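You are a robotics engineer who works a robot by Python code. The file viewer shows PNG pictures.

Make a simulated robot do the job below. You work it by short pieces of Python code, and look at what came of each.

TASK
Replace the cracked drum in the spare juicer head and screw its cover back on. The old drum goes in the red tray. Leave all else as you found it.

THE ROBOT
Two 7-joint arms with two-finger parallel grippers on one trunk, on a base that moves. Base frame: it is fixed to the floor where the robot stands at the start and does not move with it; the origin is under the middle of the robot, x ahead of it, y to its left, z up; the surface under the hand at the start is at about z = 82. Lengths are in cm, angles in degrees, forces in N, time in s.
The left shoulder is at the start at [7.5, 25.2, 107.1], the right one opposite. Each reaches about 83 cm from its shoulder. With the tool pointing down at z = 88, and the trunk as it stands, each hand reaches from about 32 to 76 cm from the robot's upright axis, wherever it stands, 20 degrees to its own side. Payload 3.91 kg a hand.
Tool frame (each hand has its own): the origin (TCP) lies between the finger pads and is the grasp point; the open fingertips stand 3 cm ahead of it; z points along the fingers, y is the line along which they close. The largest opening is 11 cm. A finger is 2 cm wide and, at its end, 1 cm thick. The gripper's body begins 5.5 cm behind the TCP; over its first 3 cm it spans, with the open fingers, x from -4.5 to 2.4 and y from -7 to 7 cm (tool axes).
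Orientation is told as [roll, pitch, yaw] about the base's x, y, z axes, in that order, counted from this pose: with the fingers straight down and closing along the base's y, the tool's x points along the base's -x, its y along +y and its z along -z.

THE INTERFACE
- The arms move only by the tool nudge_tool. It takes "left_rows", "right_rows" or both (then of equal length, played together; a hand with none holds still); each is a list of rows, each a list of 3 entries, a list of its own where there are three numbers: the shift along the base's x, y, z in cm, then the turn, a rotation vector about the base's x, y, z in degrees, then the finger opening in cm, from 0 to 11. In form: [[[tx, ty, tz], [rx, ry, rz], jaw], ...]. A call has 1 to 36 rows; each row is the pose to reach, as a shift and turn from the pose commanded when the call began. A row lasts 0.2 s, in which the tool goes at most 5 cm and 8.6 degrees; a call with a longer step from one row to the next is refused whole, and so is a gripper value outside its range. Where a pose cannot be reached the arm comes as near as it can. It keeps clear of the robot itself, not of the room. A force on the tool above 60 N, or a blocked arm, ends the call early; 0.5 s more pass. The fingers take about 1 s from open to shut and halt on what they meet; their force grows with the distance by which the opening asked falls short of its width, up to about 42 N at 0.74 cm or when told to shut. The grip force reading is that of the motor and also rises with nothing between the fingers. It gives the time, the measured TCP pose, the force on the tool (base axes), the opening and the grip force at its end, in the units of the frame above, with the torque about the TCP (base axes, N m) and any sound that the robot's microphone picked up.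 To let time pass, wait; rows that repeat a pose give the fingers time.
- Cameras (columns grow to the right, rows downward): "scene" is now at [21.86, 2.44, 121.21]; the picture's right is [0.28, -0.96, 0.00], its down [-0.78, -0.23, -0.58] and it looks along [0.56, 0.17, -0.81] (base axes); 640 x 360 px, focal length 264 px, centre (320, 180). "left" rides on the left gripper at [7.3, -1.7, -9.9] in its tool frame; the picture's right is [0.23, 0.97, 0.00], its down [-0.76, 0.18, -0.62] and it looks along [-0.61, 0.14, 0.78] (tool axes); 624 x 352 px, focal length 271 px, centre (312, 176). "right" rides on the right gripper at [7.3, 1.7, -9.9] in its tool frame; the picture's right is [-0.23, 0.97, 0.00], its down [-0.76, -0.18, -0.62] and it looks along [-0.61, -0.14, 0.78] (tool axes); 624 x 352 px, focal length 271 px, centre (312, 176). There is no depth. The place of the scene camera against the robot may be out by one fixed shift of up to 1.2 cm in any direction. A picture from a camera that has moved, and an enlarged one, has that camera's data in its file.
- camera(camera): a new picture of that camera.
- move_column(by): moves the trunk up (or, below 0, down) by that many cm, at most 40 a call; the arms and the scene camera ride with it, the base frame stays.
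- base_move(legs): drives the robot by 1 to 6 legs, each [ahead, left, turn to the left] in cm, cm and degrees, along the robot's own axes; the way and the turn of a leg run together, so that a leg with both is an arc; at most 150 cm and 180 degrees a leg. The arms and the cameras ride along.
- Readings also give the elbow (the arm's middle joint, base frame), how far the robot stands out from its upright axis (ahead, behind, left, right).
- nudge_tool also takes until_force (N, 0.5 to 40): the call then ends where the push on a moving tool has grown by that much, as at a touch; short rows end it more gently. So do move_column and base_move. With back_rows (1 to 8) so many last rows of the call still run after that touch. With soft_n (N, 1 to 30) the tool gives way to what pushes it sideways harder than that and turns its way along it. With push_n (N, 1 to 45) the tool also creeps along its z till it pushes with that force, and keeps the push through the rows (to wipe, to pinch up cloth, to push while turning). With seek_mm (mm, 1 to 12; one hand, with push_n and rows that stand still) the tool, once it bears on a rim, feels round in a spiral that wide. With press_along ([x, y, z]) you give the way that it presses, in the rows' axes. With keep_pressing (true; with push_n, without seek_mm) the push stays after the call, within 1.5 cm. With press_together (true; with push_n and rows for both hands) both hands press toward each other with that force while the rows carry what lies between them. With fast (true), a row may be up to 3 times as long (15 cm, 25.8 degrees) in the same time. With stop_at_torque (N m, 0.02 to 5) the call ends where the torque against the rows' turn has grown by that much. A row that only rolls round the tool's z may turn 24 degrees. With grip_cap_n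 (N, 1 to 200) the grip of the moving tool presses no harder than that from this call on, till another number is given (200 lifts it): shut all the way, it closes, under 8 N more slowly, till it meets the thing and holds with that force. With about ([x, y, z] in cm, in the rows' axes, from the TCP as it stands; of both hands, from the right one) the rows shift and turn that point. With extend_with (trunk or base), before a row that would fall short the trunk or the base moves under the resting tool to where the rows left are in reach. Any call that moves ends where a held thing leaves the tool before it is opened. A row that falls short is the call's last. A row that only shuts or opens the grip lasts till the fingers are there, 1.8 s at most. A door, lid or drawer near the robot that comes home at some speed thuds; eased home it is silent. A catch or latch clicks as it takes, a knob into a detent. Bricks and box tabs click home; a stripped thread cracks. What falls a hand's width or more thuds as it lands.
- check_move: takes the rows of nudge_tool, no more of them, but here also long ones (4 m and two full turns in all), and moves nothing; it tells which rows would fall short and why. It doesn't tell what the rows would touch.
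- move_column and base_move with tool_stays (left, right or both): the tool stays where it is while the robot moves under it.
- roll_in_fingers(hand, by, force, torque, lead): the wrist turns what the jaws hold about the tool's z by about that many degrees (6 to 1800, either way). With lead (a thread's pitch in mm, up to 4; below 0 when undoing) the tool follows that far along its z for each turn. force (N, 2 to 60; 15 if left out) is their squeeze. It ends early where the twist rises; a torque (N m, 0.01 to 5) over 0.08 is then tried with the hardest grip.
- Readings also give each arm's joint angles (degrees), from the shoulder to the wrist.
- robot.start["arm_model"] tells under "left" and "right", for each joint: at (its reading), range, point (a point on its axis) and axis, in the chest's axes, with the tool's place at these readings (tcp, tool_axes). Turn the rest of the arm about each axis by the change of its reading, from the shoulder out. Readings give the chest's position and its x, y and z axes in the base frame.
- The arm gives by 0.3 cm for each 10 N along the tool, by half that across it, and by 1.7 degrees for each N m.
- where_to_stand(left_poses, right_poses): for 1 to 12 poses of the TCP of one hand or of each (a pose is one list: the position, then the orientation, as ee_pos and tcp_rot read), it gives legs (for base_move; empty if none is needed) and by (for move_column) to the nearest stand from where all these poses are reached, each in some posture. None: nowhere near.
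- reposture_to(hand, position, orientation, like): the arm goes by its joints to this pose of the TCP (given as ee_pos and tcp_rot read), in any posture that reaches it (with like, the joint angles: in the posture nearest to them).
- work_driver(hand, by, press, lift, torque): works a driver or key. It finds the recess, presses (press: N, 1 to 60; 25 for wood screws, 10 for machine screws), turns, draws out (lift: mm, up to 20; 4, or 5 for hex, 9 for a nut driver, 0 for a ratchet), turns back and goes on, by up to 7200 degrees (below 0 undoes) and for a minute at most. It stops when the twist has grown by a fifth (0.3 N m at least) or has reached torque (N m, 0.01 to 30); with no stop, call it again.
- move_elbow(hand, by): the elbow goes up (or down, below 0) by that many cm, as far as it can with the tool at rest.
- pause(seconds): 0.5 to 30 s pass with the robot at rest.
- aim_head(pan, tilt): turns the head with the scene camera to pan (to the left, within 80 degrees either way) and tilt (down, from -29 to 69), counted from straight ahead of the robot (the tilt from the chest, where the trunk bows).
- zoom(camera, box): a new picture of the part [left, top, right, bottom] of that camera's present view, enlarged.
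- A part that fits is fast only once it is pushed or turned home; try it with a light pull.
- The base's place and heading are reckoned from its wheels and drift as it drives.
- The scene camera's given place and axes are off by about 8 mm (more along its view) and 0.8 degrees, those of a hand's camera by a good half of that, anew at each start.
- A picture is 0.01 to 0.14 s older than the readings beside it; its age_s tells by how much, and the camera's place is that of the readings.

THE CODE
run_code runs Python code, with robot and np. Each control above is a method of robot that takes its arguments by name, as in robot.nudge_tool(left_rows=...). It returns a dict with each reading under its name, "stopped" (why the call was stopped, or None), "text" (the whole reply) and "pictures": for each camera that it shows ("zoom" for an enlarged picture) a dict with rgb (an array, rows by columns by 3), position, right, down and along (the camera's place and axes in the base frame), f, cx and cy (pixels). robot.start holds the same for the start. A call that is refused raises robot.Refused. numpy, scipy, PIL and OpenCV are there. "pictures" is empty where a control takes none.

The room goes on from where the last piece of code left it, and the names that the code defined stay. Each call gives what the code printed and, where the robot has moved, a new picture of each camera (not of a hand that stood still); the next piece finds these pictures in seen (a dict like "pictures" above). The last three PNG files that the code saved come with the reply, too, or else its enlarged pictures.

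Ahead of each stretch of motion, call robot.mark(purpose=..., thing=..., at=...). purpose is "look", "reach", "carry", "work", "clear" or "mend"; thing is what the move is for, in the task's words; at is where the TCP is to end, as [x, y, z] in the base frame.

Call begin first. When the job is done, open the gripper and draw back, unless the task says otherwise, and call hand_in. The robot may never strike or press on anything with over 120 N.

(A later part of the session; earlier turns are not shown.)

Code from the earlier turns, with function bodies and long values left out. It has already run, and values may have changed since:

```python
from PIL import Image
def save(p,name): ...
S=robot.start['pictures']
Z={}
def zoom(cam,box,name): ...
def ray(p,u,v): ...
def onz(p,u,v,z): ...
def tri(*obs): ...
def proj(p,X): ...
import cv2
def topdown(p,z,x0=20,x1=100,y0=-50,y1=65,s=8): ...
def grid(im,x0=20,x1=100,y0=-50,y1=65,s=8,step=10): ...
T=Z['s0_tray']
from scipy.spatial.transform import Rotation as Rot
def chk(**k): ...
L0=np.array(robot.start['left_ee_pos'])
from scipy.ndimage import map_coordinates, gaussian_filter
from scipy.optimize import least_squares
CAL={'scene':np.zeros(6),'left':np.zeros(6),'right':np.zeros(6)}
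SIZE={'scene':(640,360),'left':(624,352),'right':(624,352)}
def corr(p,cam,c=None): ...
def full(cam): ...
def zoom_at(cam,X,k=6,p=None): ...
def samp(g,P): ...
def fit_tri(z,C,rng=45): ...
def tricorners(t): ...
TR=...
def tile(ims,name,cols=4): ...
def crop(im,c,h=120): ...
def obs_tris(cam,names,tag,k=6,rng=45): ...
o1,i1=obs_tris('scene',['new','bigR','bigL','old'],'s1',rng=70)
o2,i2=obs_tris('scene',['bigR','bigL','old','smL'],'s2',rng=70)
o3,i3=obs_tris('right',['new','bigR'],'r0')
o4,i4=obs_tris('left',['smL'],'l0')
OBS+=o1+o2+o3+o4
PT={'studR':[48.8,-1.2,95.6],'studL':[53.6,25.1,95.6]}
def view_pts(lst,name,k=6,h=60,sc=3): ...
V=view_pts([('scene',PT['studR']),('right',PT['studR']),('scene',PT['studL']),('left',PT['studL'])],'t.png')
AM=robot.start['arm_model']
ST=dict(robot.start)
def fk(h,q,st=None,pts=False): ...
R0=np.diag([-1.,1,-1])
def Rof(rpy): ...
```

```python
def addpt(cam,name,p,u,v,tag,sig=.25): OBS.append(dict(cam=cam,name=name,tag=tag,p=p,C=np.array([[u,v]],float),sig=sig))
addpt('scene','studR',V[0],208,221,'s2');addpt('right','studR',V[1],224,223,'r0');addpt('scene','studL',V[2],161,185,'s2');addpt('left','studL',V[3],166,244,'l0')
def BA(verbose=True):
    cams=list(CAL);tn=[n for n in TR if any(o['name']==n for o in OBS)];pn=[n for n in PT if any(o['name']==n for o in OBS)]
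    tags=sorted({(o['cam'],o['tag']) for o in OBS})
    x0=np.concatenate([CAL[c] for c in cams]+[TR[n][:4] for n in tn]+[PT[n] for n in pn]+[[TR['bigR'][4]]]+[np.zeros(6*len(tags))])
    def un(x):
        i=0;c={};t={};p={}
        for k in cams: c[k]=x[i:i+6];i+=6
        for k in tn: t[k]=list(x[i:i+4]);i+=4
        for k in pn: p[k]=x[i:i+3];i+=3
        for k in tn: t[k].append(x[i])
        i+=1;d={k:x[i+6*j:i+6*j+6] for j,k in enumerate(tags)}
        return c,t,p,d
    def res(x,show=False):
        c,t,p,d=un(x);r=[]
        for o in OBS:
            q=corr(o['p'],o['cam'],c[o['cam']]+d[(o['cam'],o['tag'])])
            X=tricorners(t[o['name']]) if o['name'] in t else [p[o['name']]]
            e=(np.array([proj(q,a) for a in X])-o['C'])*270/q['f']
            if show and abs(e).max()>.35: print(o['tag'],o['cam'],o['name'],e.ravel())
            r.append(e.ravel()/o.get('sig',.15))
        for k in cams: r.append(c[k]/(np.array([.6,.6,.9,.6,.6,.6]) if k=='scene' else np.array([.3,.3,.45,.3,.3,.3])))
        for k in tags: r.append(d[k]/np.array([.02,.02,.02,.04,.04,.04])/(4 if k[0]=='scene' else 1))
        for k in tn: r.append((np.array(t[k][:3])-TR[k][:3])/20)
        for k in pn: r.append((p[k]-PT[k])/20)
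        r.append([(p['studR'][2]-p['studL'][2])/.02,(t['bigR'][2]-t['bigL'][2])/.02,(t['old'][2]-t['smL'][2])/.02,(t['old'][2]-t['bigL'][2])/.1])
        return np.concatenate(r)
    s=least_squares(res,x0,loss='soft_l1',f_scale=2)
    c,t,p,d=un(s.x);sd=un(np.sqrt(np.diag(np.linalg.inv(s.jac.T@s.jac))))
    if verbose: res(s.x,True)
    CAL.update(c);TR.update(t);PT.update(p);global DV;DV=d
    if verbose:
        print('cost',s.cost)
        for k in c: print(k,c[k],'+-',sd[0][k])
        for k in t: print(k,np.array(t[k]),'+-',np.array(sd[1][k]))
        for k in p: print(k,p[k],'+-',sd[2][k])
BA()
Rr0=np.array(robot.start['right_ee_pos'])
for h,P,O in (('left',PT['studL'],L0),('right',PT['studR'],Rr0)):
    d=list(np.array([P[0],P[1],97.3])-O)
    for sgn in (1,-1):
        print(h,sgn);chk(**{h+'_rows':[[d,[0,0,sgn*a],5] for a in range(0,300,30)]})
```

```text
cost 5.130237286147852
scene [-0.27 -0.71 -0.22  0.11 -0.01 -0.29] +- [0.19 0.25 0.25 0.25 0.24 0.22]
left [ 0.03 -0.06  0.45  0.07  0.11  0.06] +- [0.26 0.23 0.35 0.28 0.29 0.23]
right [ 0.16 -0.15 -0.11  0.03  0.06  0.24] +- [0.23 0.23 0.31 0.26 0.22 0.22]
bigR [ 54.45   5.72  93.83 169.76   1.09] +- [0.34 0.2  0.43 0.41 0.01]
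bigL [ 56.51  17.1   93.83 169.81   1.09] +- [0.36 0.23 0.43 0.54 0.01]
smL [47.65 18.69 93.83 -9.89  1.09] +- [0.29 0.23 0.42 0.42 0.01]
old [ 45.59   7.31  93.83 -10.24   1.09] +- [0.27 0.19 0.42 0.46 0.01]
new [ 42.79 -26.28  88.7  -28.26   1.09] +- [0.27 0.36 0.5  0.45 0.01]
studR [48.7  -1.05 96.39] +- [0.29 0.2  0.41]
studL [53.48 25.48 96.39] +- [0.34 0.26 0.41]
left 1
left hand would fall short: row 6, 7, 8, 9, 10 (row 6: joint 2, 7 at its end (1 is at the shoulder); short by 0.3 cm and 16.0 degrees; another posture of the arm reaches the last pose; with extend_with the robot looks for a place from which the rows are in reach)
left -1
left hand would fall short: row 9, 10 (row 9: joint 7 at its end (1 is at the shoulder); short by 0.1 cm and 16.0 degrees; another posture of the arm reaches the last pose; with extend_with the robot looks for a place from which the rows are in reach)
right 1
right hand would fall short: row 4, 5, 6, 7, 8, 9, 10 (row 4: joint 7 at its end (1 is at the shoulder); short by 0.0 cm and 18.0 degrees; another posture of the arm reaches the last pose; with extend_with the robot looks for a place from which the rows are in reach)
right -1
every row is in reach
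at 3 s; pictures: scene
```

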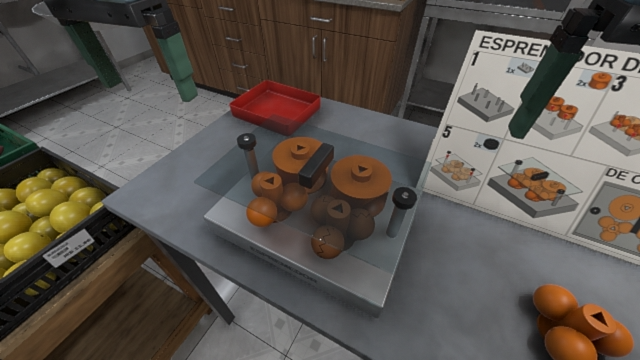

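```python
from scipy.interpolate import PchipInterpolator
def upd(r,show=True,hands=('left','right')):
    ST.update({k:v for k,v in r.items() if k!='pictures'})
    if show:
        skip=('left_','right_','trunk travel','robot x','stands out','chest ','head pan')
        print('; '.join(l for l in r['text'].split('\n') if not l.startswith(skip)),'| stopped:',r['stopped'],'| base',r.get('robot x, y, heading'))
        for h in hands: print(' ',h,r[h+'_ee_pos'],r[h+'_tcp_rot'],'F',r[h+'_contact_force'],'T',r[h+'_ft_torque'],'gap',r[h+'_finger_gap'],'grip',r[h+'_grasp_force'],'q',r[h+'_joint angles'],{k:v for k,v in r.items() if k.startswith(h) and 'mean' in k})
    return r
JAW={'left':11,'right':11}
def pos(h): return np.array(ST[h+'_ee_pos'],float)
def rot(h): return Rot.from_euler('xyz',ST[h+'_tcp_rot'],degrees=True)
def path(h,wps,n=None,v=3.5,w=7.5):
    # wps: (pos, rpy, jaw); a smooth path from the measured pose, eased at both ends
    e0=np.array(ST[h+'_tcp_rot'],float);K=[np.r_[pos(h),e0,JAW[h]]]
    for p,e,j in wps:
        e=np.array(e,float);e=K[-1][3:6]+(e-K[-1][3:6]+180)%360-180
        K.append(np.r_[p,e,j])
    K=np.array(K);D=np.diff(K,axis=0)
    s=np.r_[0,np.cumsum(np.maximum(np.maximum(np.linalg.norm(D[:,:3],axis=1)/v,np.linalg.norm(D[:,3:6],axis=1)/w),1e-3))]
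    f=PchipInterpolator(s,K)
    m=n or int(np.ceil(s[-1]))+2
    while True:
        sp=np.minimum(1,np.minimum(np.arange(1,m+1),np.arange(m,0,-1))/3.);Q=f(np.cumsum(sp)/sp.sum()*s[-1])
        Rr=Rot.from_euler('xyz',np.vstack([e0,Q[:,3:6]]),degrees=True)
        if n or (np.linalg.norm(np.diff(np.vstack([K[0,:3],Q[:,:3]]),axis=0),axis=1).max()<4.9 and np.degrees((Rr[1:]*Rr[:-1].inv()).magnitude()).max()<8.4): break
        m+=1
    return [[(q[:3]-K[0,:3]).tolist(),np.degrees((Rr[i+1]*Rr[0].inv()).as_rotvec()).tolist(),float(np.clip(q[6],0,11))] for i,q in enumerate(Q)]
def go(left=None,right=None,v=3.5,w=7.5,check=False,hold=0,**kw):
    W={h:x for h,x in (('left',left),('right',right)) if x}
    n=max(len(path(h,x,None,v,w)) for h,x in W.items())
    rows={h+'_rows':path(h,x,n,v,w) for h,x in W.items()}
    for k in rows: rows[k]+=[rows[k][-1]]*hold
    if check: print(n,'rows:',end=' ');chk(**rows);return
    r=robot.nudge_tool(**rows,**kw)
    for h,x in W.items(): JAW[h]=x[-1][2]
    return upd(r,hands=list(W))
robot.mark(purpose='reach',thing='cover nuts',at=[48.7,-1.05,104])
r=go(left=[([53.5,25.5,104],[0,0,-75],7)],right=[([48.7,-1.05,104],[0,0,-75],7)])
```

```text
time_s: 5.8; left joints allow a turn about the tool's z of: [140.0, -210.0]; right joints allow a turn about the tool's z of: [220.0, -140.0] | stopped: None | base [-0.27, -0.26, 0.3]
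  left [53.35, 25.45, 104.02] [0.0, 0.1, -75.1] F [-0.2, -0.1, 0.3] T [-0.02, 0.0, 0.0] gap 7.09 grip 0.1 q [-18.1, 140.2, 58.8, 92.5, 119.7, -86.5, -31.8] {}
  right [48.62, -1.04, 103.93] [-0.2, 0.2, -75.3] F [-0.8, -0.2, 0.5] T [0.0, 0.02, 0.01] gap 7.09 grip 0.1 q [145.5, 13.1, -93.5, 88.1, -66.8, 92.7, -30.0] {}
at 6 s; pictures: scene, right, left
```

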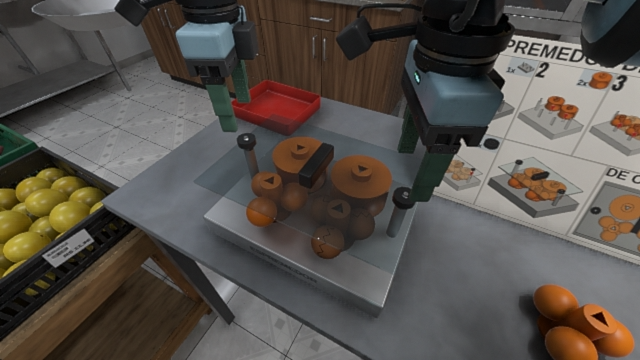

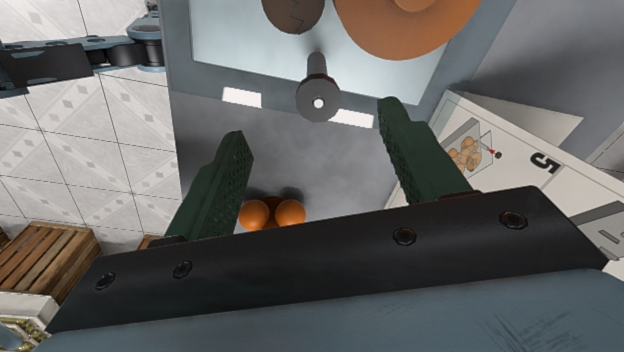

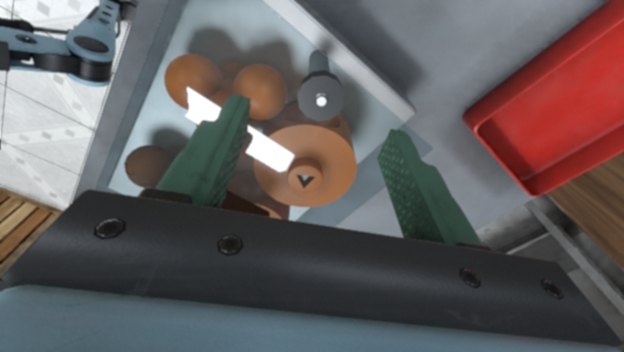

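```python
o1,i1=obs_tris('left',['bigL'],'l1');tile(i1,'t1.png')
V=view_pts([('right',PT['studR']),('left',PT['studL'])],'t.png')
```

```text
l1 left bigL score 44.0 res 0.19 shift [41.44 10.9 ]
at 6 s; pictures: t1.png, t.png
```

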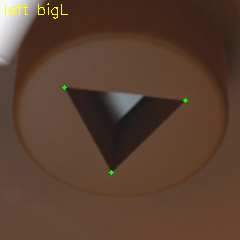

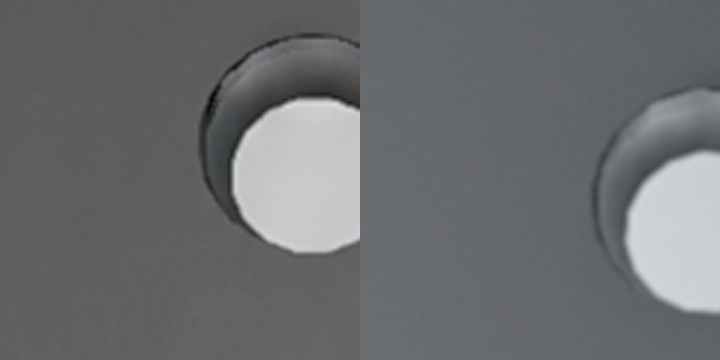

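```python
def circ(X,r,n=48):
    a=np.linspace(0,2*np.pi,n,endpoint=False);return np.array(X)+r*np.stack([np.cos(a),np.sin(a),0*a],1)
def projs(q,X): return np.array([proj(q,x) for x in X])
def fit_circle(z,cam,X,r,rng=80,sign=-1,chan=None,ws=(6,3)):
    # sign -1: brighter inside
    q=corr(z,cam);rgb=np.asarray(z['rgb']).astype(float)
    g=gaussian_filter(rgb.mean(-1) if chan is None else rgb@np.array(chan),1.0)
    X=np.array(X,float)
    def PN(X,r):
        P=projs(q,circ(X,r));t=np.roll(P,-1,0)-np.roll(P,1,0);n=np.stack([t[:,1],-t[:,0]],1);n/=np.linalg.norm(n,axis=1)[:,None]
        if n[0]@(P[0]-P.mean(0))<0:n=-n
        return P,n
    P,n=PN(X,r)
    sh=np.stack(np.meshgrid(np.arange(-rng,rng+1,1.5),np.arange(-rng,rng+1,1.5)),-1).reshape(-1,2)
    d=sign*(samp(g,P[None]+sh[:,None]+2.5*n)-samp(g,P[None]+sh[:,None]-2.5*n))
    sc=np.clip(d,-10,12).mean(1)+.05*d.mean(1)
    X=onz(q,*(proj(q,X)+sh[np.argmax(sc)]),X[2])
    for w in ws:
        P,n=PN(X,r);ts=np.arange(-w,w+.01,.2);Q=P[:,None]+ts[None,:,None]*n[:,None]
        d=sign*(samp(g,Q+.7*n[:,None])-samp(g,Q-.7*n[:,None]))
        wt=np.clip(d-.6*d.max(1,keepdims=True),0,None)+1e-9
        pts=P+((wt*ts).sum(1)/wt.sum(1))[:,None]*n
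        W=np.array([onz(q,*a,X[2])[:2] for a in pts])
        s=least_squares(lambda x:np.linalg.norm(W-x[:2],axis=1)-x[2],[X[0],X[1],r],loss='cauchy',f_scale=.008)
        X=np.array([s.x[0],s.x[1],X[2]]);r=s.x[2]
    return X,r,pts,sc.max(),np.median(abs(s.fun))
def obs_pts(lst,tag,r=.28,rng=80):
    out=[];ims=[]
    for cam,n in lst:
        z=zoom_at(cam,PT[n])
        if z is None: continue
        X,rr,pts,s,res=fit_circle(z,cam,PT[n],r,rng)
        c=proj(corr(z,cam),X);im=np.asarray(z['rgb']).astype(np.uint8).copy()
        for a in pts: cv2.circle(im,(int(a[0]),int(a[1])),0,(0,255,0),-1)
        im=crop(im,c);cv2.putText(im,f'{cam} {n}',(3,14),0,.5,(255,255,0),1);ims.append(im)
        print(tag,cam,n,X,'r %.3f score %.1f res %.3f'%(rr,s,res))
        out.append(dict(cam=cam,name=n,tag=tag,p=z,C=c[None],sig=.1))
    return out,ims
o2,i2=obs_pts([('left','studL')],'l1');o3,i3=obs_pts([('right','studR')],'r1')
tile(i2+i3,'t.png')
OBS+=o1+o2+o3;BA()
```

```text
l1 left studL [54.13 25.6  96.39] r 0.308 score 16.4 res 0.001
r1 right studR [49.19 -1.03 96.39] r 0.304 score 16.2 res 0.001
cost 8.504213864116378
scene [-0.17 -0.7   0.08  0.26  0.27 -0.17] +- [0.15 0.23 0.2  0.24 0.2  0.16]
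left [-0.39  0.04  0.78 -0.05 -0.01  0.17] +- [0.11 0.18 0.22 0.22 0.25 0.18]
right [-0.    0.    0.14 -0.04 -0.13  0.42] +- [0.08 0.17 0.23 0.25 0.19 0.16]
bigR [ 54.78   5.39  93.74 169.51   1.08] +- [0.06 0.05 0.27 0.37 0.  ]
bigL [ 56.89  16.75  93.74 169.62   1.08] +- [0.06 0.05 0.27 0.37 0.  ]
smL [ 48.02  18.37  93.73 -10.08   1.08] +- [0.05 0.05 0.27 0.4  0.  ]
old [ 45.92   7.03  93.73 -10.5    1.08] +- [0.05 0.05 0.27 0.43 0.  ]
new [ 42.99 -26.55  88.6  -28.53   1.08] +- [0.12 0.15 0.35 0.42 0.  ]
studR [49.   -1.33 96.29] +- [0.04 0.05 0.26]
studL [53.87 25.13 96.29] +- [0.05 0.05 0.26]
at 6 s; pictures: t.png
```

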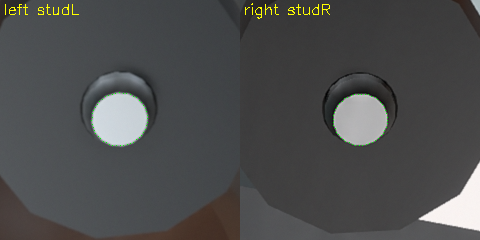

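```python
FT={}
def tip_zooms(tag):
    ims=[]
    for h in ('left','right'):
        R=rot(h).as_matrix()@R0;g=ST[h+'_finger_gap']
        for s in (-1,1):
            z=zoom_at(h,pos(h)+R@np.array([0,s*(g/2+.3),2.8]))
            FT[(tag,h,s)]=(z,pos(h),R,g)
            im=(255*(np.asarray(z['rgb'])/255.)**.6).astype(np.uint8).copy()
            q=corr(z,h)
            P=[proj(q,pos(h)+R@np.array(a)) for a in ([-1,s*g/2,3],[1,s*g/2,3],[1,s*(g/2+1),3])]
            cv2.polylines(im,[np.round(P).astype(np.int32)],False,(255,0,0),1)
            ims.append(im)
    tile(ims,'tips.png',2)
tip_zooms('a')
robot.mark(purpose='reach',thing='cover nuts',at=[49.0,-1.33,100.3])
r=go(left=[([53.87,25.13,100.3],[0,0,-165],4.6)],right=[([49.0,-1.33,100.3],[0,0,-165],4.6)])
o2,i2=obs_pts([('left','studL')],'l2');o3,i3=obs_pts([('right','studR')],'r2')
o1,i1=obs_tris('left',['bigL','smL','bigR'],'l2',k=4);o4,i4=obs_tris('right',['bigR','old','bigL'],'r2',k=4)
tile(i2+i3+i1+i4,'t.png')
```

```text
time_s: 9.2; left joints allow a turn about the tool's z of: [50.0, -290.0]; right joints allow a turn about the tool's z of: [130.0, -230.0] | stopped: None | base [-0.27, -0.26, 0.3]
  left [53.98, 25.2, 100.27] [-0.1, -0.1, -165.0] F [-0.2, -0.1, 0.1] T [0.0, 0.01, 0.02] gap 4.5 grip 0.0 q [-28.2, 137.6, 67.4, 94.2, 111.7, -87.5, -118.1] {}
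  right [49.06, -1.41, 100.2] [0.3, -0.4, -164.6] F [-1.4, -1.0, -0.2] T [0.02, 0.0, 0.01] gap 4.49 grip 0.0 q [150.6, 12.2, -106.5, 90.1, -61.1, 81.7, 56.3] {}
l2 left studL [53.84 25.34 96.29] r 0.306 score 14.2 res 0.001
r2 right studR [49.4  -1.31 96.29] r 0.302 score 9.4 res 0.002
l2 left bigL score 45.9 res 0.19 shift [-9.45 -6.71]
l2 left smL score 64.1 res 0.06 shift [-9.24 -3.68]
l2 left bigR score 59.0 res 0.04 shift [-6.22 -3.66]
r2 right bigR score 3.7 res 0.70 shift [-18.88 -41.42]
r2 right old score 23.5 res 0.10 shift [ -9.85 -22.52]
at 9 s; pictures: scene, right, left, tips.png, t.png
```

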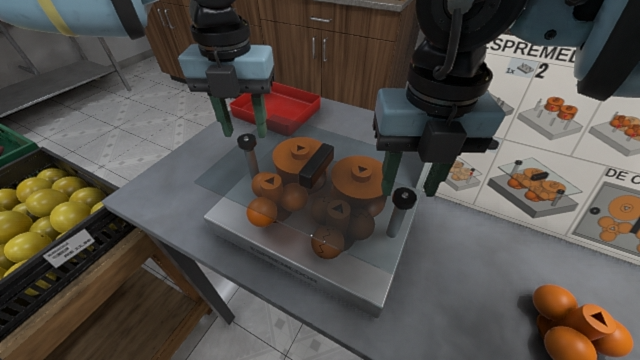

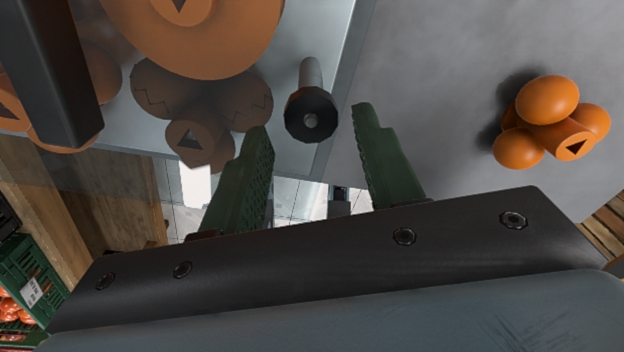

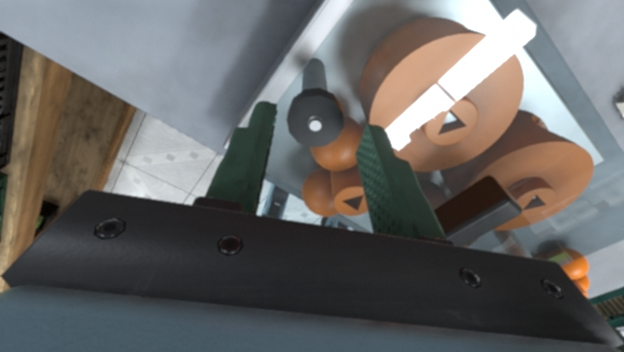

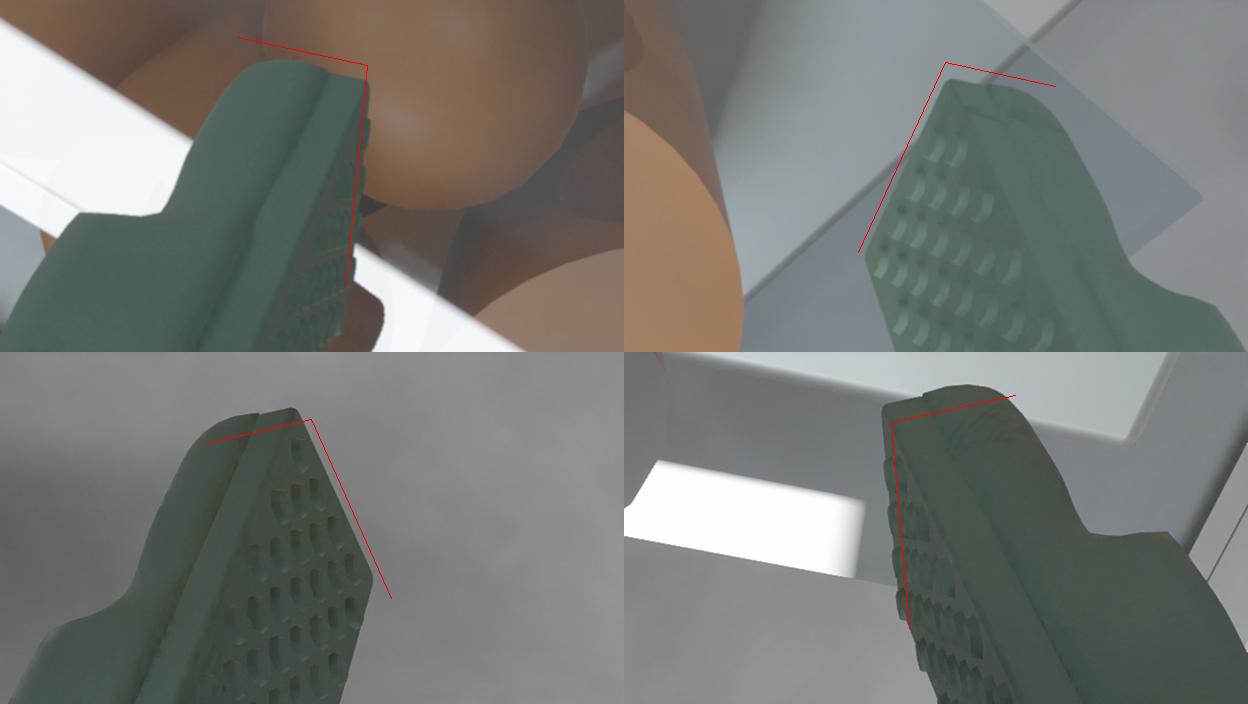

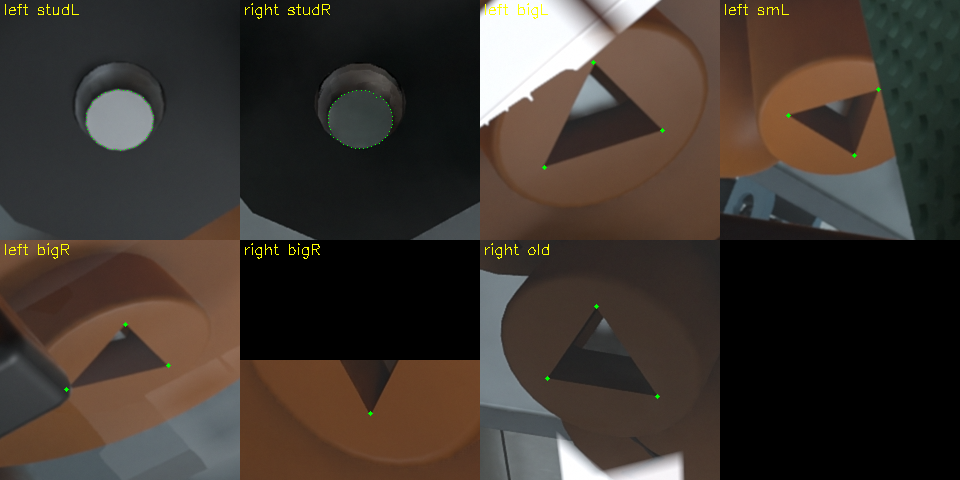

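```python
o5,i5=obs_tris('right',['new'],'r2',k=5)
OBS+=o1+o2+o3+[o for o in o4 if o['name']=='old']+o5;BA()
tile(i5,'t.png')
tip_zooms('b')
```

```text
r2 right new score 155.7 res 0.03 shift [ 14.26 -21.15]
r0 right studR [-0.68 -0.16]
l0 left studL [-0.12  0.37]
cost 35.81349533579634
scene [ 0.1  -0.66  0.27  0.17 -0.1  -0.27] +- [0.13 0.24 0.2  0.23 0.18 0.13]
left [-0.29 -0.11  0.93 -0.03  0.11 -0.1 ] +- [0.03 0.17 0.21 0.09 0.08 0.09]
right [ 0.13  0.03  0.51  0.01 -0.12  0.15] +- [0.04 0.17 0.22 0.15 0.09 0.09]
bigR [ 54.95   5.38  93.44 169.82   1.09] +- [0.03 0.03 0.27 0.27 0.  ]
bigL [ 57.02  16.82  93.44 170.09   1.09] +- [0.02 0.03 0.27 0.27 0.  ]
smL [48.09 18.41 93.44 -9.91  1.09] +- [0.02 0.02 0.27 0.3  0.  ]
old [ 46.05   6.98  93.44 -10.02   1.09] +- [0.02 0.03 0.27 0.27 0.  ]
new [ 43.28 -26.65  88.27 -28.3    1.09] +- [0.04 0.07 0.29 0.31 0.  ]
studR [49.15 -1.44 96.08] +- [0.02 0.03 0.27]
studL [53.93 25.23 96.07] +- [0.02 0.02 0.27]
at 9 s; pictures: t.png, tips.png
```

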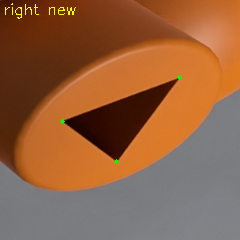

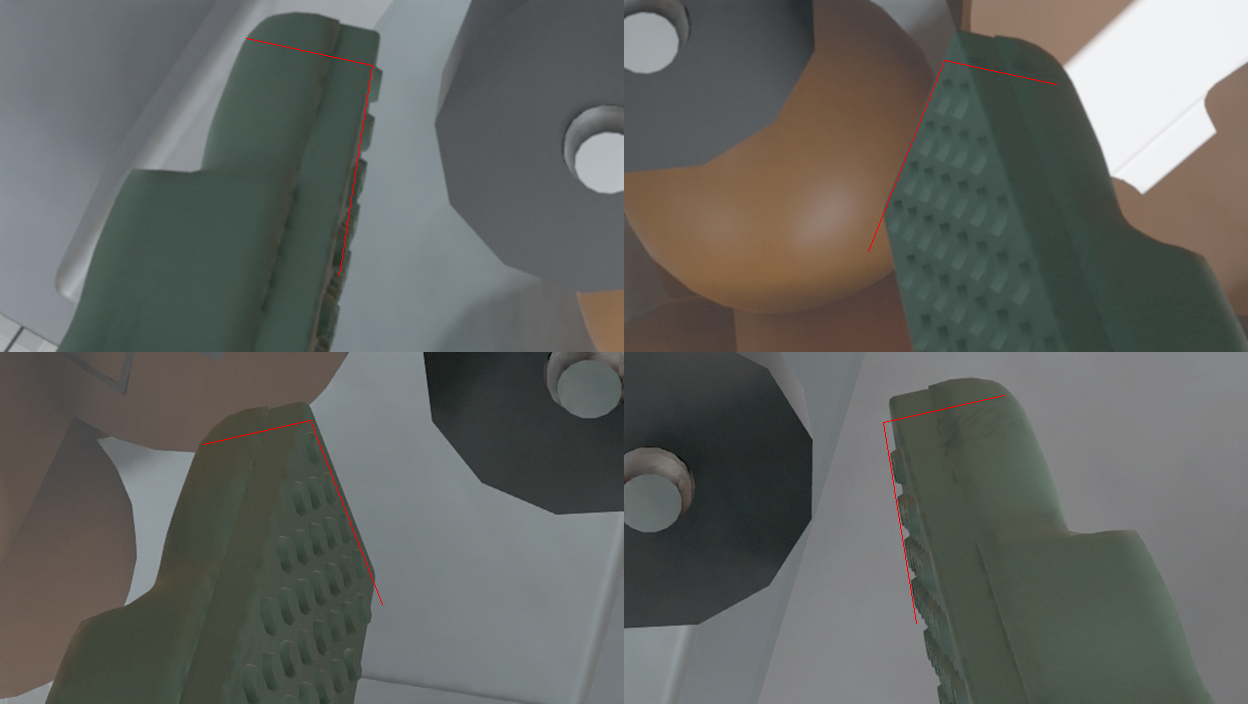

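```python
TIP=[('a','left',-1,1,369,80),('a','left',1,1,324,78),('a','left',1,-1,240,256),('a','right',-1,1,296,54),('a','right',-1,-1,374,226),('a','right',1,1,257,52),
('b','left',-1,1,380,31),('b','left',1,1,335,30),('b','left',1,-1,260,215),('b','right',-1,1,308,48),('b','right',-1,-1,376,223),('b','right',1,1,265,45)]
def corr(p,cam,c=None):
    c=CAL[cam] if c is None else c
    R=np.stack([p['right'],p['down'],p['along']],1).astype(float)
    U,_,Vt=np.linalg.svd(R);R=U@Vt
    q=dict(p);q['position']=np.array(p['position'])+R@c[:3]
    R2=R@Rot.from_rotvec(np.radians(c[3:6])).as_matrix()
    q['right'],q['down'],q['along']=R2.T;q['f']=p['f']*(1+c[6]/100)
    return q
for k in CAL: CAL[k]=np.r_[CAL[k][:6],0]
def BA(verbose=True,sf=.5,sp=.03,sr=.08):
    cams=list(CAL);tn=[n for n in TR if any(o['name']==n for o in OBS)];pn=[n for n in PT if any(o['name']==n for o in OBS)]
    tags=sorted({(o['cam'],o['tag']) for o in OBS})
    x0=np.concatenate([CAL[c] for c in cams]+[TR[n][:4] for n in tn]+[PT[n] for n in pn]+[[TR['bigR'][4],1,0]]+[np.zeros(6*len(tags))])
    def un(x):
        i=0;c={};t={};p={}
        for k in cams: c[k]=x[i:i+7];i+=7
        for k in tn: t[k]=list(x[i:i+4]);i+=4
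        for k in pn: p[k]=x[i:i+3];i+=3
        for k in tn: t[k].append(x[i])
        e=x[i+1:i+3]
        i+=3;d={k:x[i+6*j:i+6*j+6] for j,k in enumerate(tags)}
        return c,t,p,d,e
    def res(x,show=False):
        c,t,p,d,ee=un(x);r=[]
        for o in OBS:
            q=corr(o['p'],o['cam'],c[o['cam']]+np.r_[d[(o['cam'],o['tag'])],0])
            X=tricorners(t[o['name']]) if o['name'] in t else [p[o['name']]]
            e=(np.array([proj(q,a) for a in X])-o['C'])*270/q['f']
            if show and abs(e).max()>.35: print(o['tag'],o['cam'],o['name'],e.ravel())
            r.append(e.ravel()/o.get('sig',.15))
        for tg,h,s,sx,u,v in TIP:
            z,P,R,g=FT[(tg,h,s)];e=(proj(corr(z,h,c[h]),P+R@np.array([sx*ee[0],s*(g/2+ee[1]),3]))-[u,v])/6
            if show and abs(e).max()>.8: print('tip',tg,h,s,sx,e)
            r.append(e/.6)
        for k in cams: r.append(c[k]/(np.array([.6,.6,.9,.6,.6,.6,sf]) if k=='scene' else np.array([.3,.3,.45,.3,.3,.3,sf])))
        for k in tags: r.append(d[k]/np.array([sp]*3+[sr]*3)/(2 if k[0]=='scene' else 1))
        for k in tn: r.append((np.array(t[k][:3])-TR[k][:3])/20)
        for k in pn: r.append((p[k]-PT[k])/20)
        r.append([(p['studR'][2]-p['studL'][2])/.02,(t['bigR'][2]-t['bigL'][2])/.02,(t['old'][2]-t['smL'][2])/.02,(t['old'][2]-t['bigL'][2])/.1])
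        return np.concatenate(r)
    s=least_squares(res,x0,loss='soft_l1',f_scale=2)
    c,t,p,d,e=un(s.x);sd=un(np.sqrt(np.diag(np.linalg.inv(s.jac.T@s.jac))))
    if verbose: res(s.x,True)
    CAL.update(c);TR.update(t);PT.update(p);global DV;DV=d
    if verbose:
        print('cost',s.cost,'tip',e)
        for k in c: print(k,c[k],'+-',sd[0][k])
        for k in t: print(k,np.array(t[k]),'+-',np.array(sd[1][k]))
        for k in p: print(k,p[k],'+-',sd[2][k])
BA();print(DV)
ims=[]
for h,n in (('left','studL'),('right','studR')):
    z=corr(zoom_at(h,PT[n]-[0,0,.8],4),h);X=PT[n]
    kw=dict(x0=X[0]-3,x1=X[0]+3,y0=X[1]-3,y1=X[1]+3,s=80)
    im=topdown(z,X[2]-.3,**kw);ims.append(grid((255*(im/255.)**.6).astype(np.uint8),step=1,**kw))
tile(ims,'t.png',2)
V=view_pts([('scene',PT['studL']-[0,0,.8]),('scene',PT['studR']-[0,0,.8])],'t2.png',h=100,sc=3)
```

```text
r0 right studR [-0.38 -0.12]
tip a left -1 1 [-1.3  -3.35]
tip a left 1 1 [-0.41 -2.5 ]
tip a left 1 -1 [-0.51 -1.87]
tip a right -1 1 [-0.72 -1.74]
tip a right -1 -1 [-0.65 -1.18]
tip a right 1 1 [ 1.1  -1.21]
tip b left -1 1 [0.29 2.65]
tip b left 1 1 [-0.35  2.24]
tip b left 1 -1 [-0.12  1.86]
tip b right -1 1 [0.72 1.19]
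tip b right -1 -1 [0.67 1.2 ]
tip b right 1 1 [-0.27  1.84]
cost 86.5549977002391 tip [0.97 0.07]
scene [-0.08 -0.89 -0.02  0.29  0.11 -0.33  0.1 ] +- [0.12 0.15 0.16 0.23 0.18 0.14 0.34]
left [-0.41  0.13  0.59 -0.02  0.15 -0.07  0.44] +- [0.03 0.05 0.12 0.1  0.11 0.11 0.46]
right [ 0.09  0.22  0.18 -0.09 -0.02  0.18 -0.14] +- [0.03 0.05 0.11 0.17 0.11 0.11 0.41]
bigR [ 54.94   5.41  93.83 169.82   1.09] +- [0.04 0.03 0.07 0.28 0.  ]
bigL [ 57.    16.82  93.83 170.07   1.09] +- [0.03 0.04 0.07 0.27 0.  ]
smL [48.1  18.4  93.83 -9.89  1.09] +- [0.03 0.03 0.07 0.3  0.  ]
old [ 46.04   7.02  93.82 -10.06   1.09] +- [0.03 0.03 0.07 0.29 0.  ]
new [ 43.27 -26.68  88.68 -28.26   1.09] +- [0.06 0.09 0.14 0.31 0.  ]
studR [49.15 -1.4  96.44] +- [0.03 0.03 0.07]
studL [53.91 25.2  96.43] +- [0.03 0.03 0.07]
{('left', 'l0'): array([ 0.01,  0.01,  0.  , -0.02,  0.04,  0.04]), ('left', 'l1'): array([ 0.03, -0.02, -0.02,  0.01,  0.09, -0.01]), ('left', 'l2'): array([ 0.12,  0.02,  0.01, -0.01,  0.08,  0.  ]), ('right', 'r0'): array([-0.04,  0.01, -0.01, -0.05, -0.08, -0.02]), ('right', 'r1'): array([ 0.02, -0.06, -0.01,  0.13,  0.05,  0.01]), ('right', 'r2'): array([-0.02,  0.04,  0.04, -0.07, -0.03, -0.  ]), ('scene', 's1'): array([-0.06, -0.03,  0.09,  0.14, -0.1 ,  0.06]), ('scene', 's2'): array([ 0.06,  0.02, -0.09, -0.12,  0.11, -0.09])}
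at 9 s; pictures: t.png, t2.png
```

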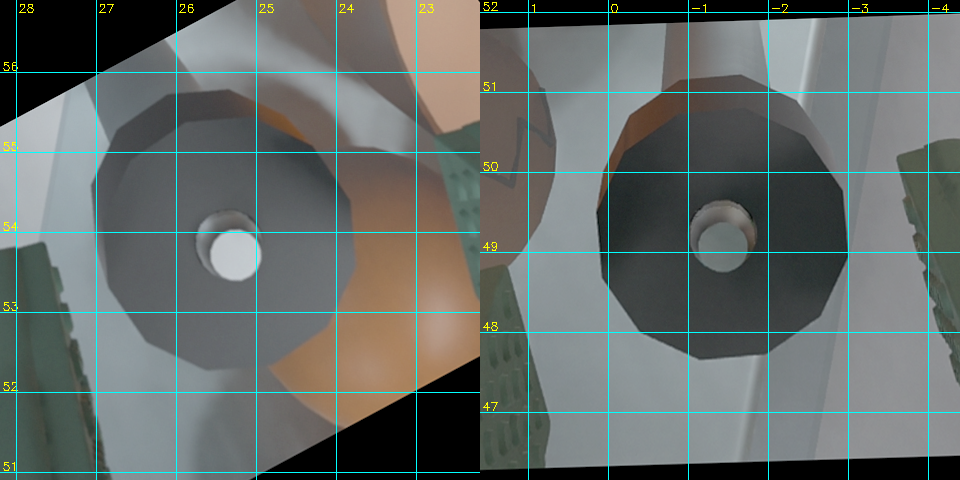

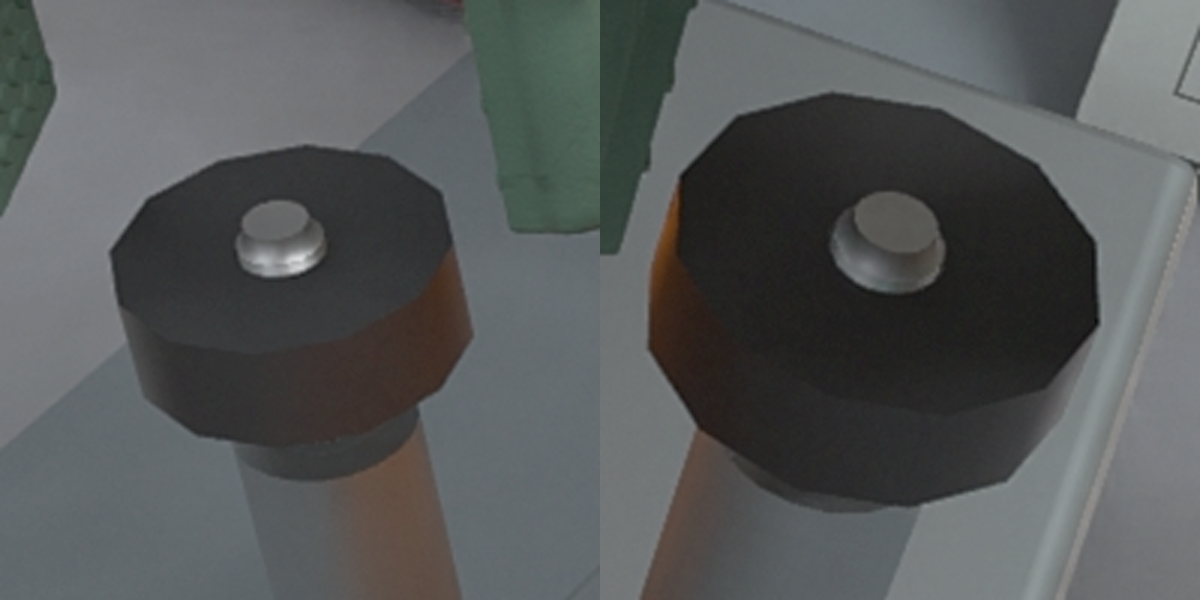

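```python
for k,(z,P,R,g) in FT.items():
    print(k,R.T@(z['position']-P),np.round(R.T@z['along'],4).tolist(),np.round(R.T@z['right'],4).tolist(),z['f'],z['cx'],z['cy'])
for tg,h,s,sx,u,v in TIP:
    z=FT[(tg,h,s)][0];print(tg,h,s,sx,(u-z['cx'])/z['f']*271.2+312,(v-z['cy'])/z['f']*271.2+176)
r=robot.camera(camera='left');print(r['text'])
```

```text
('a', 'left', -1) [ 7.13 -1.55 -9.94] [-0.6066, 0.1401, 0.7826] [0.2283, 0.9735, 0.0028] 1627.2 738.0 548.0
('a', 'left', 1) [ 7.13 -1.55 -9.94] [-0.6066, 0.1401, 0.7826] [0.2283, 0.9735, 0.0028] 1627.2 -150.0 362.0
('a', 'right', -1) [ 7.26  1.59 -9.8 ] [-0.6103, -0.1384, 0.78] [-0.2239, 0.9747, -0.0022] 1627.2 720.0 332.0
('a', 'right', 1) [ 7.26  1.59 -9.8 ] [-0.6103, -0.1384, 0.78] [-0.2239, 0.9747, -0.0022] 1627.2 -132.0 512.0
('b', 'left', -1) [ 7.38 -1.68 -9.87] [-0.6077, 0.1398, 0.7817] [0.2254, 0.9742, 0.0009] 1627.2 588.0 464.0
('b', 'left', 1) [ 7.38 -1.68 -9.87] [-0.6077, 0.1398, 0.7817] [0.2254, 0.9742, 0.0009] 1627.2 0.0 344.0
('b', 'right', -1) [  7.45   1.73 -10.  ] [-0.6059, -0.1445, 0.7822] [-0.2295, 0.9733, 0.002] 1627.2 594.0 356.0
('b', 'right', 1) [  7.45   1.73 -10.  ] [-0.6059, -0.1445, 0.7822] [-0.2295, 0.9733, 0.002] 1627.2 30.0 470.0
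a left -1 1 250.5 98.0
a left 1 1 391.0 128.66666666666669
a left 1 -1 377.0 158.33333333333334
a right -1 1 241.33333333333334 129.66666666666666
a right -1 -1 254.33333333333334 158.33333333333334
a right 1 1 376.8333333333333 99.33333333333333
b left -1 1 277.3333333333333 103.83333333333333
b left 1 1 367.8333333333333 123.66666666666667
b left 1 -1 355.3333333333333 154.5
b right -1 1 264.3333333333333 124.66666666666667
b right -1 -1 275.6666666666667 153.83333333333334
b right 1 1 351.1666666666667 105.16666666666667
taken
at 9 s; pictures: none, as the robot has not moved
```

```python
def orth(R):
    U,_,Vt=np.linalg.svd(R);return U@Vt
MP={'left':np.array([7.3,-1.7,-9.88]),'right':np.array([7.3,1.7,-9.88])}
MR={'left':orth(np.array([[.227,.9739,0],[-.7613,.1775,-.6236],[-.6073,.1416,.7817]]).T),'right':orth(np.array([[-.227,.9739,0],[-.7613,-.1775,-.6236],[-.6073,-.1416,.7817]]).T)}
def tool_from_cam(h,p=None):
    p=p or full(h);Rc=orth(np.stack([p['right'],p['down'],p['along']],1));R=Rc@MR[h].T
    return np.array(p['position'])-R@MP[h],R
def eul(R): return Rot.from_matrix(R@R0).as_euler('xyz',degrees=True)
for k,(z,P,R,g) in list(FT.items()):
    P2,R2=tool_from_cam(k[1],z);FT[k]=(z,P2,R2,g)
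    if k[2]==1: print(k,P,eul(R),P2,eul(R2))
for h in ('left','right'):
    P,R=fk(h,ST[h+'_joint angles']);print('fk',P,eul(R))
BA(sf=.05,sp=.06,sr=.12);print(DV)
def in_tool(h,o,zt=None,zw=None):
    q=corr(o['p'],h);P,R=tool_from_cam(h,o['p'])
    return np.array([R.T@(onz(q,*c,zw)-P) for c in o['C']])
print(in_tool('left',o2[0],zw=PT['studL'][2]),in_tool('right',o3[0],zw=PT['studR'][2]))
q=corr(V[0],'scene');X=PT['studL']
a=onz(q,275,219,X[2]);print(a)
for zt in (X[2]-.3,X[2]-.35):
    c=onz(q,281,248,zt);v1=onz(q,452,247,zt);print(zt,c,v1,np.linalg.norm(v1-c),[(dz,onz(q,472,334,zt-dz)) for dz in (1,1.1,1.2)],[(dz,np.linalg.norm((onz(q,327,480,zt-dz)-c)[:2])) for dz in (1.6,1.8,2,2.2)])
```

```text
('a', 'left', 1) [ 53.35  25.45 104.02] [  0.    0.1 -75.1] [ 53.51  25.32 104.07] [ -0.17   0.14 -75.02]
('a', 'right', 1) [ 48.62  -1.04 103.93] [ -0.2   0.2 -75.3] [ 48.57  -1.13 103.87] [ -0.11   0.01 -75.11]
('b', 'left', 1) [ 53.98  25.2  100.27] [  -0.1   -0.1 -165. ] [ 54.06  25.22 100.26] [  -0.15   -0.11 -165.1 ]
('b', 'right', 1) [ 49.06  -1.41 100.2 ] [   0.3   -0.4 -164.6] [ 49.21  -1.36 100.32] [   0.2    -0.33 -164.75]
fk [ 53.97  25.17 100.08] [  -0.13   -0.12 -164.98]
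fk [ 49.    -1.28 100.2 ] [   0.17   -0.47 -164.83]
cost 21.74349407341763 tip [0.97 0.07]
scene [-0.01 -0.98  0.03  0.17  0.   -0.29 -0.  ] +- [0.15 0.18 0.14 0.26 0.22 0.18 0.05]
left [-0.38  0.18  0.65 -0.02  0.13 -0.02  0.  ] +- [0.04 0.04 0.08 0.12 0.13 0.12 0.05]
right [ 0.04  0.22  0.13 -0.08  0.02  0.26 -0.  ] +- [0.03 0.05 0.09 0.17 0.12 0.13 0.05]
bigR [ 54.93   5.41  93.88 169.81   1.08] +- [0.05 0.04 0.08 0.28 0.  ]
bigL [ 56.99  16.82  93.88 170.05   1.08] +- [0.04 0.05 0.08 0.28 0.  ]
smL [48.1  18.42 93.87 -9.97  1.08] +- [0.04 0.04 0.08 0.3  0.  ]
old [ 46.05   7.01  93.87 -10.07   1.08] +- [0.04 0.05 0.08 0.28 0.  ]
new [ 43.24 -26.61  88.77 -28.29   1.08] +- [0.08 0.11 0.14 0.31 0.  ]
studR [49.14 -1.37 96.49] +- [0.04 0.04 0.07]
studL [53.91 25.21 96.49] +- [0.04 0.05 0.07]
{('left', 'l0'): array([ 0.01,  0.02,  0.  , -0.03,  0.01,  0.05]), ('left', 'l1'): array([ 0.02, -0.04, -0.03,  0.02,  0.06, -0.03]), ('left', 'l2'): array([0.1 , 0.  , 0.01, 0.03, 0.06, 0.01]), ('right', 'r0'): array([-0.04,  0.02, -0.02, -0.04, -0.04, -0.02]), ('right', 'r1'): array([ 0.05, -0.07, -0.02,  0.09,  0.06,  0.01]), ('right', 'r2'): array([-0.01,  0.07,  0.07, -0.07, -0.01,  0.01]), ('scene', 's1'): array([-0.1 , -0.06,  0.14,  0.1 , -0.06,  0.04]), ('scene', 's2'): array([ 0.1 ,  0.03, -0.14, -0.07,  0.06, -0.08])}
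[[-0.17 -0.13  3.77]] [[0.05 0.02 3.83]]
[54.01 25.36 96.49]
96.18582117299269 [53.97 25.34 96.19] [54.47 23.83 96.19] 1.589587035110414 [(1, array([54.45, 23.8 , 95.19])), (1.1, array([54.56, 23.87, 95.09])), (1.2, array([54.67, 23.95, 94.99]))] [(1.6, np.float64(1.4908259526866863)), (1.8, np.float64(1.2380950671750006)), (2, np.float64(0.9857053648057774)), (2.2, np.float64(0.7340088785128025))]
96.13582117299269 [54.03 25.38 96.14] [54.52 23.87 96.14] 1.592524702781102 [(1, array([54.5 , 23.84, 95.14])), (1.1, array([54.61, 23.91, 95.04])), (1.2, array([54.72, 23.99, 94.94]))] [(1.6, np.float64(1.4973193050413656)), (1.8, np.float64(1.2445845182708113)), (2, np.float64(0.9921866969850793)), (2.2, np.float64(0.740470496990824))]
at 9 s; pictures: none, as the robot has not moved
```

```python
def cz(n):
    cam={'s':'scene','l':'left','r':'right'}[n[0]];return corr(Z[n],cam)
la=corr(FT[('a','left',1)][0],'left')
print('cover corner',tri((la,579,198),(cz('l0_c'),39,122),(cz('s0_tray'),309,206)))
print('base corner',tri((cz('s1_d'),434,33),(cz('r0_a'),42,286),(corr(FT[('a','right',1)][0],'right'),504,90)))
print('table corner',tri((corr(S['scene'],'scene'),97,157),(cz('l0_b'),305,131)))
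print('tray',tri((cz('s0_tray'),383,272),(cz('l0_c'),126,150)),tri((cz('s0_tray'),87,166),(cz('l0_c'),540,278)))
zoom('right',[0,20,160,170],'r2_h');zoom('left',[425,165,535,245],'l2_h');zoom('scene',[270,132,376,192],'s2_h')
```

```text
cover corner (array([64.38, 25.34, 94.72]), array([0.04, 0.04, 0.01]))
base corner (array([59.85, -5.62, 86.86]), array([0.17, 0.15, 0.07]))
table corner (array([42.63, 54.55, 82.22]), array([0.11, 0.11]))
tray (array([73.2 , 26.73, 86.23]), array([0.02, 0.02])) (array([77.07, 44.99, 86.33]), array([0.24, 0.24]))
at 9 s; pictures: r2_h.png, l2_h.png, s2_h.png
```

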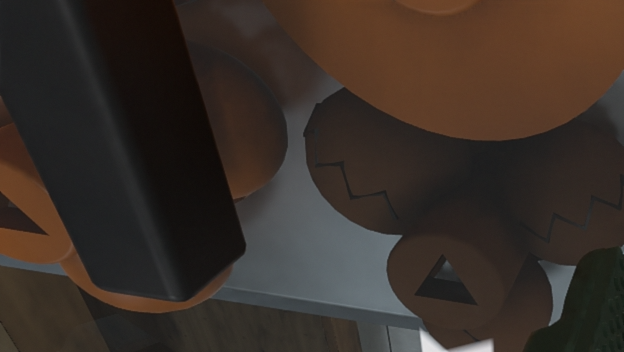

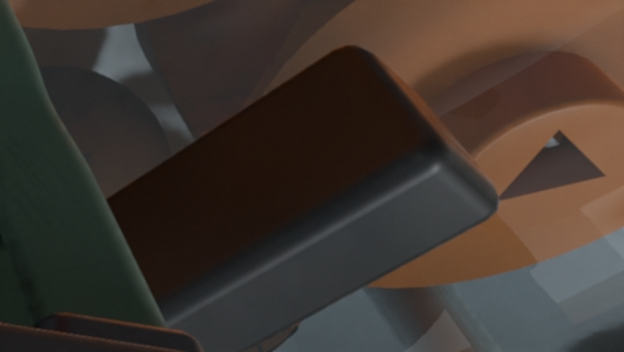

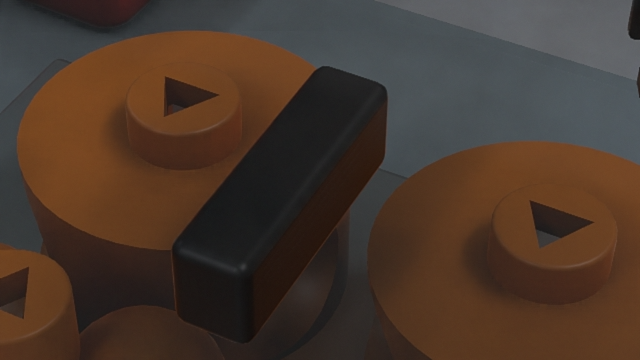

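```python
CMD={}
def est(h):
    P,R=tool_from_cam(h);R1=Rot.from_matrix(R@R0);R2=Rot.from_euler('xyz',ST[h+'_tcp_rot'],degrees=True)
    return (P+np.array(ST[h+'_ee_pos']))/2,Rot.concatenate([R1,R2]).mean()
def sync(*hs):
    for h in hs: CMD[h]=est(h)
def pos(h): return CMD[h][0].copy()
def rot(h): return CMD[h][1]
def run(rows,show=True,**kw):
    r=robot.nudge_tool(**{h+'_rows':x for h,x in rows.items()},**kw)
    upd(r,show,hands=list(rows))
    for h,x in rows.items():
        JAW[h]=x[-1][2]
        if r['stopped'] or any(k in kw for k in('push_n','soft_n')): sync(h)
        else: CMD[h]=(CMD[h][0]+x[-1][0],Rot.from_rotvec(np.radians(x[-1][1]))*CMD[h][1])
        if show:
            P,R=est(h);print('  ',h,'cmd',CMD[h][0],CMD[h][1].as_euler('xyz',degrees=True),'est',P,R.as_euler('xyz',degrees=True))
    return r
def path(h,wps,n=None,v=3.5,w=7.5):
    e0=rot(h).as_euler('xyz',degrees=True);K=[np.r_[pos(h),e0,JAW[h]]]
    for p,e,j in wps:
        e=np.array(e,float);e=K[-1][3:6]+(e-K[-1][3:6]+180)%360-180
        K.append(np.r_[p,e,j])
    K=np.array(K);D=np.diff(K,axis=0)
    s=np.r_[0,np.cumsum(np.maximum(np.maximum(np.linalg.norm(D[:,:3],axis=1)/v,np.linalg.norm(D[:,3:6],axis=1)/w),1e-3))]
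    f=PchipInterpolator(s,K)
    m=n or int(np.ceil(s[-1]))+2
    while True:
        sp=np.minimum(1,np.minimum(np.arange(1,m+1),np.arange(m,0,-1))/3.);Q=f(np.cumsum(sp)/sp.sum()*s[-1])
        Rr=Rot.from_euler('xyz',np.vstack([e0,Q[:,3:6]]),degrees=True)
        if n or (np.linalg.norm(np.diff(np.vstack([K[0,:3],Q[:,:3]]),axis=0),axis=1).max()<4.9 and np.degrees((Rr[1:]*Rr[:-1].inv()).magnitude()).max()<8.4): break
        m+=1
    return [[(q[:3]-K[0,:3]).tolist(),np.degrees((Rr[i+1]*Rr[0].inv()).as_rotvec()).tolist(),float(np.clip(q[6],0,11))] for i,q in enumerate(Q)]
def go(left=None,right=None,v=3.5,w=7.5,check=False,hold=0,then=None,**kw):
    W={h:x for h,x in (('left',left),('right',right)) if x}
    n=max(len(path(h,x,None,v,w)) for h,x in W.items())
    rows={h:path(h,x,n,v,w) for h,x in W.items()}
    for k in rows:
        if then is not None: rows[k].append(rows[k][-1][:2]+[then])
        rows[k]+=[rows[k][-1]]*hold
    if check: print(n,'rows:',end=' ');chk(**{h+'_rows':x for h,x in rows.items()});return
    return run(rows,**kw)
sync('left','right')
NL=pos('left')+[-.17,.06,0];NL[2]=98.0
NR=pos('right')+[.05,0,0];NR[2]=98.0
print(NL,NR)
robot.mark(purpose='reach',thing='cover nuts',at=NR.tolist())
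r=go(left=[(NL,[0,0,-175],4.6)],right=[(NR,[0,0,-202.5],4.6)],then=0,hold=2,grip_cap_n=20)
```

```text
[53.85 25.27 98.  ] [49.19 -1.38 98.  ]
time_s: 12.7; left joints allow a turn about the tool's z of: [40.0, -300.0]; right joints allow a turn about the tool's z of: [90.0, -270.0] | stopped: None | base [-0.27, -0.26, 0.3]
  left [53.8, 25.3, 97.99] [0.2, -0.2, -174.7] F [-0.3, 0.7, -0.4] T [0.06, 0.02, 0.01] gap 2.99 grip 20.2 q [-31.3, 136.3, 68.6, 95.9, 109.2, -86.1, -126.9] {'left_mean force': [-0.12, 1.3, -0.11]}
  right [49.04, -1.16, 98.07] [0.1, 0.0, 157.2] F [0.6, 0.0, 0.4] T [-0.02, -0.02, -0.03] gap 3.02 grip 19.9 q [153.5, 10.6, -113.6, 91.7, -58.0, 74.7, 92.7] {'right_mean force': [0.08, -0.75, 0.29]}
   left cmd [53.85 25.27 98.  ] [   0.    0. -175.] est [53.85 25.31 97.96] [   0.16   -0.19 -174.69]
   right cmd [49.19 -1.38 98.  ] [  0.    0.  157.5] est [49.09 -1.28 97.98] [  0.11   0.04 157.27]
at 13 s; pictures: scene, right, left
```

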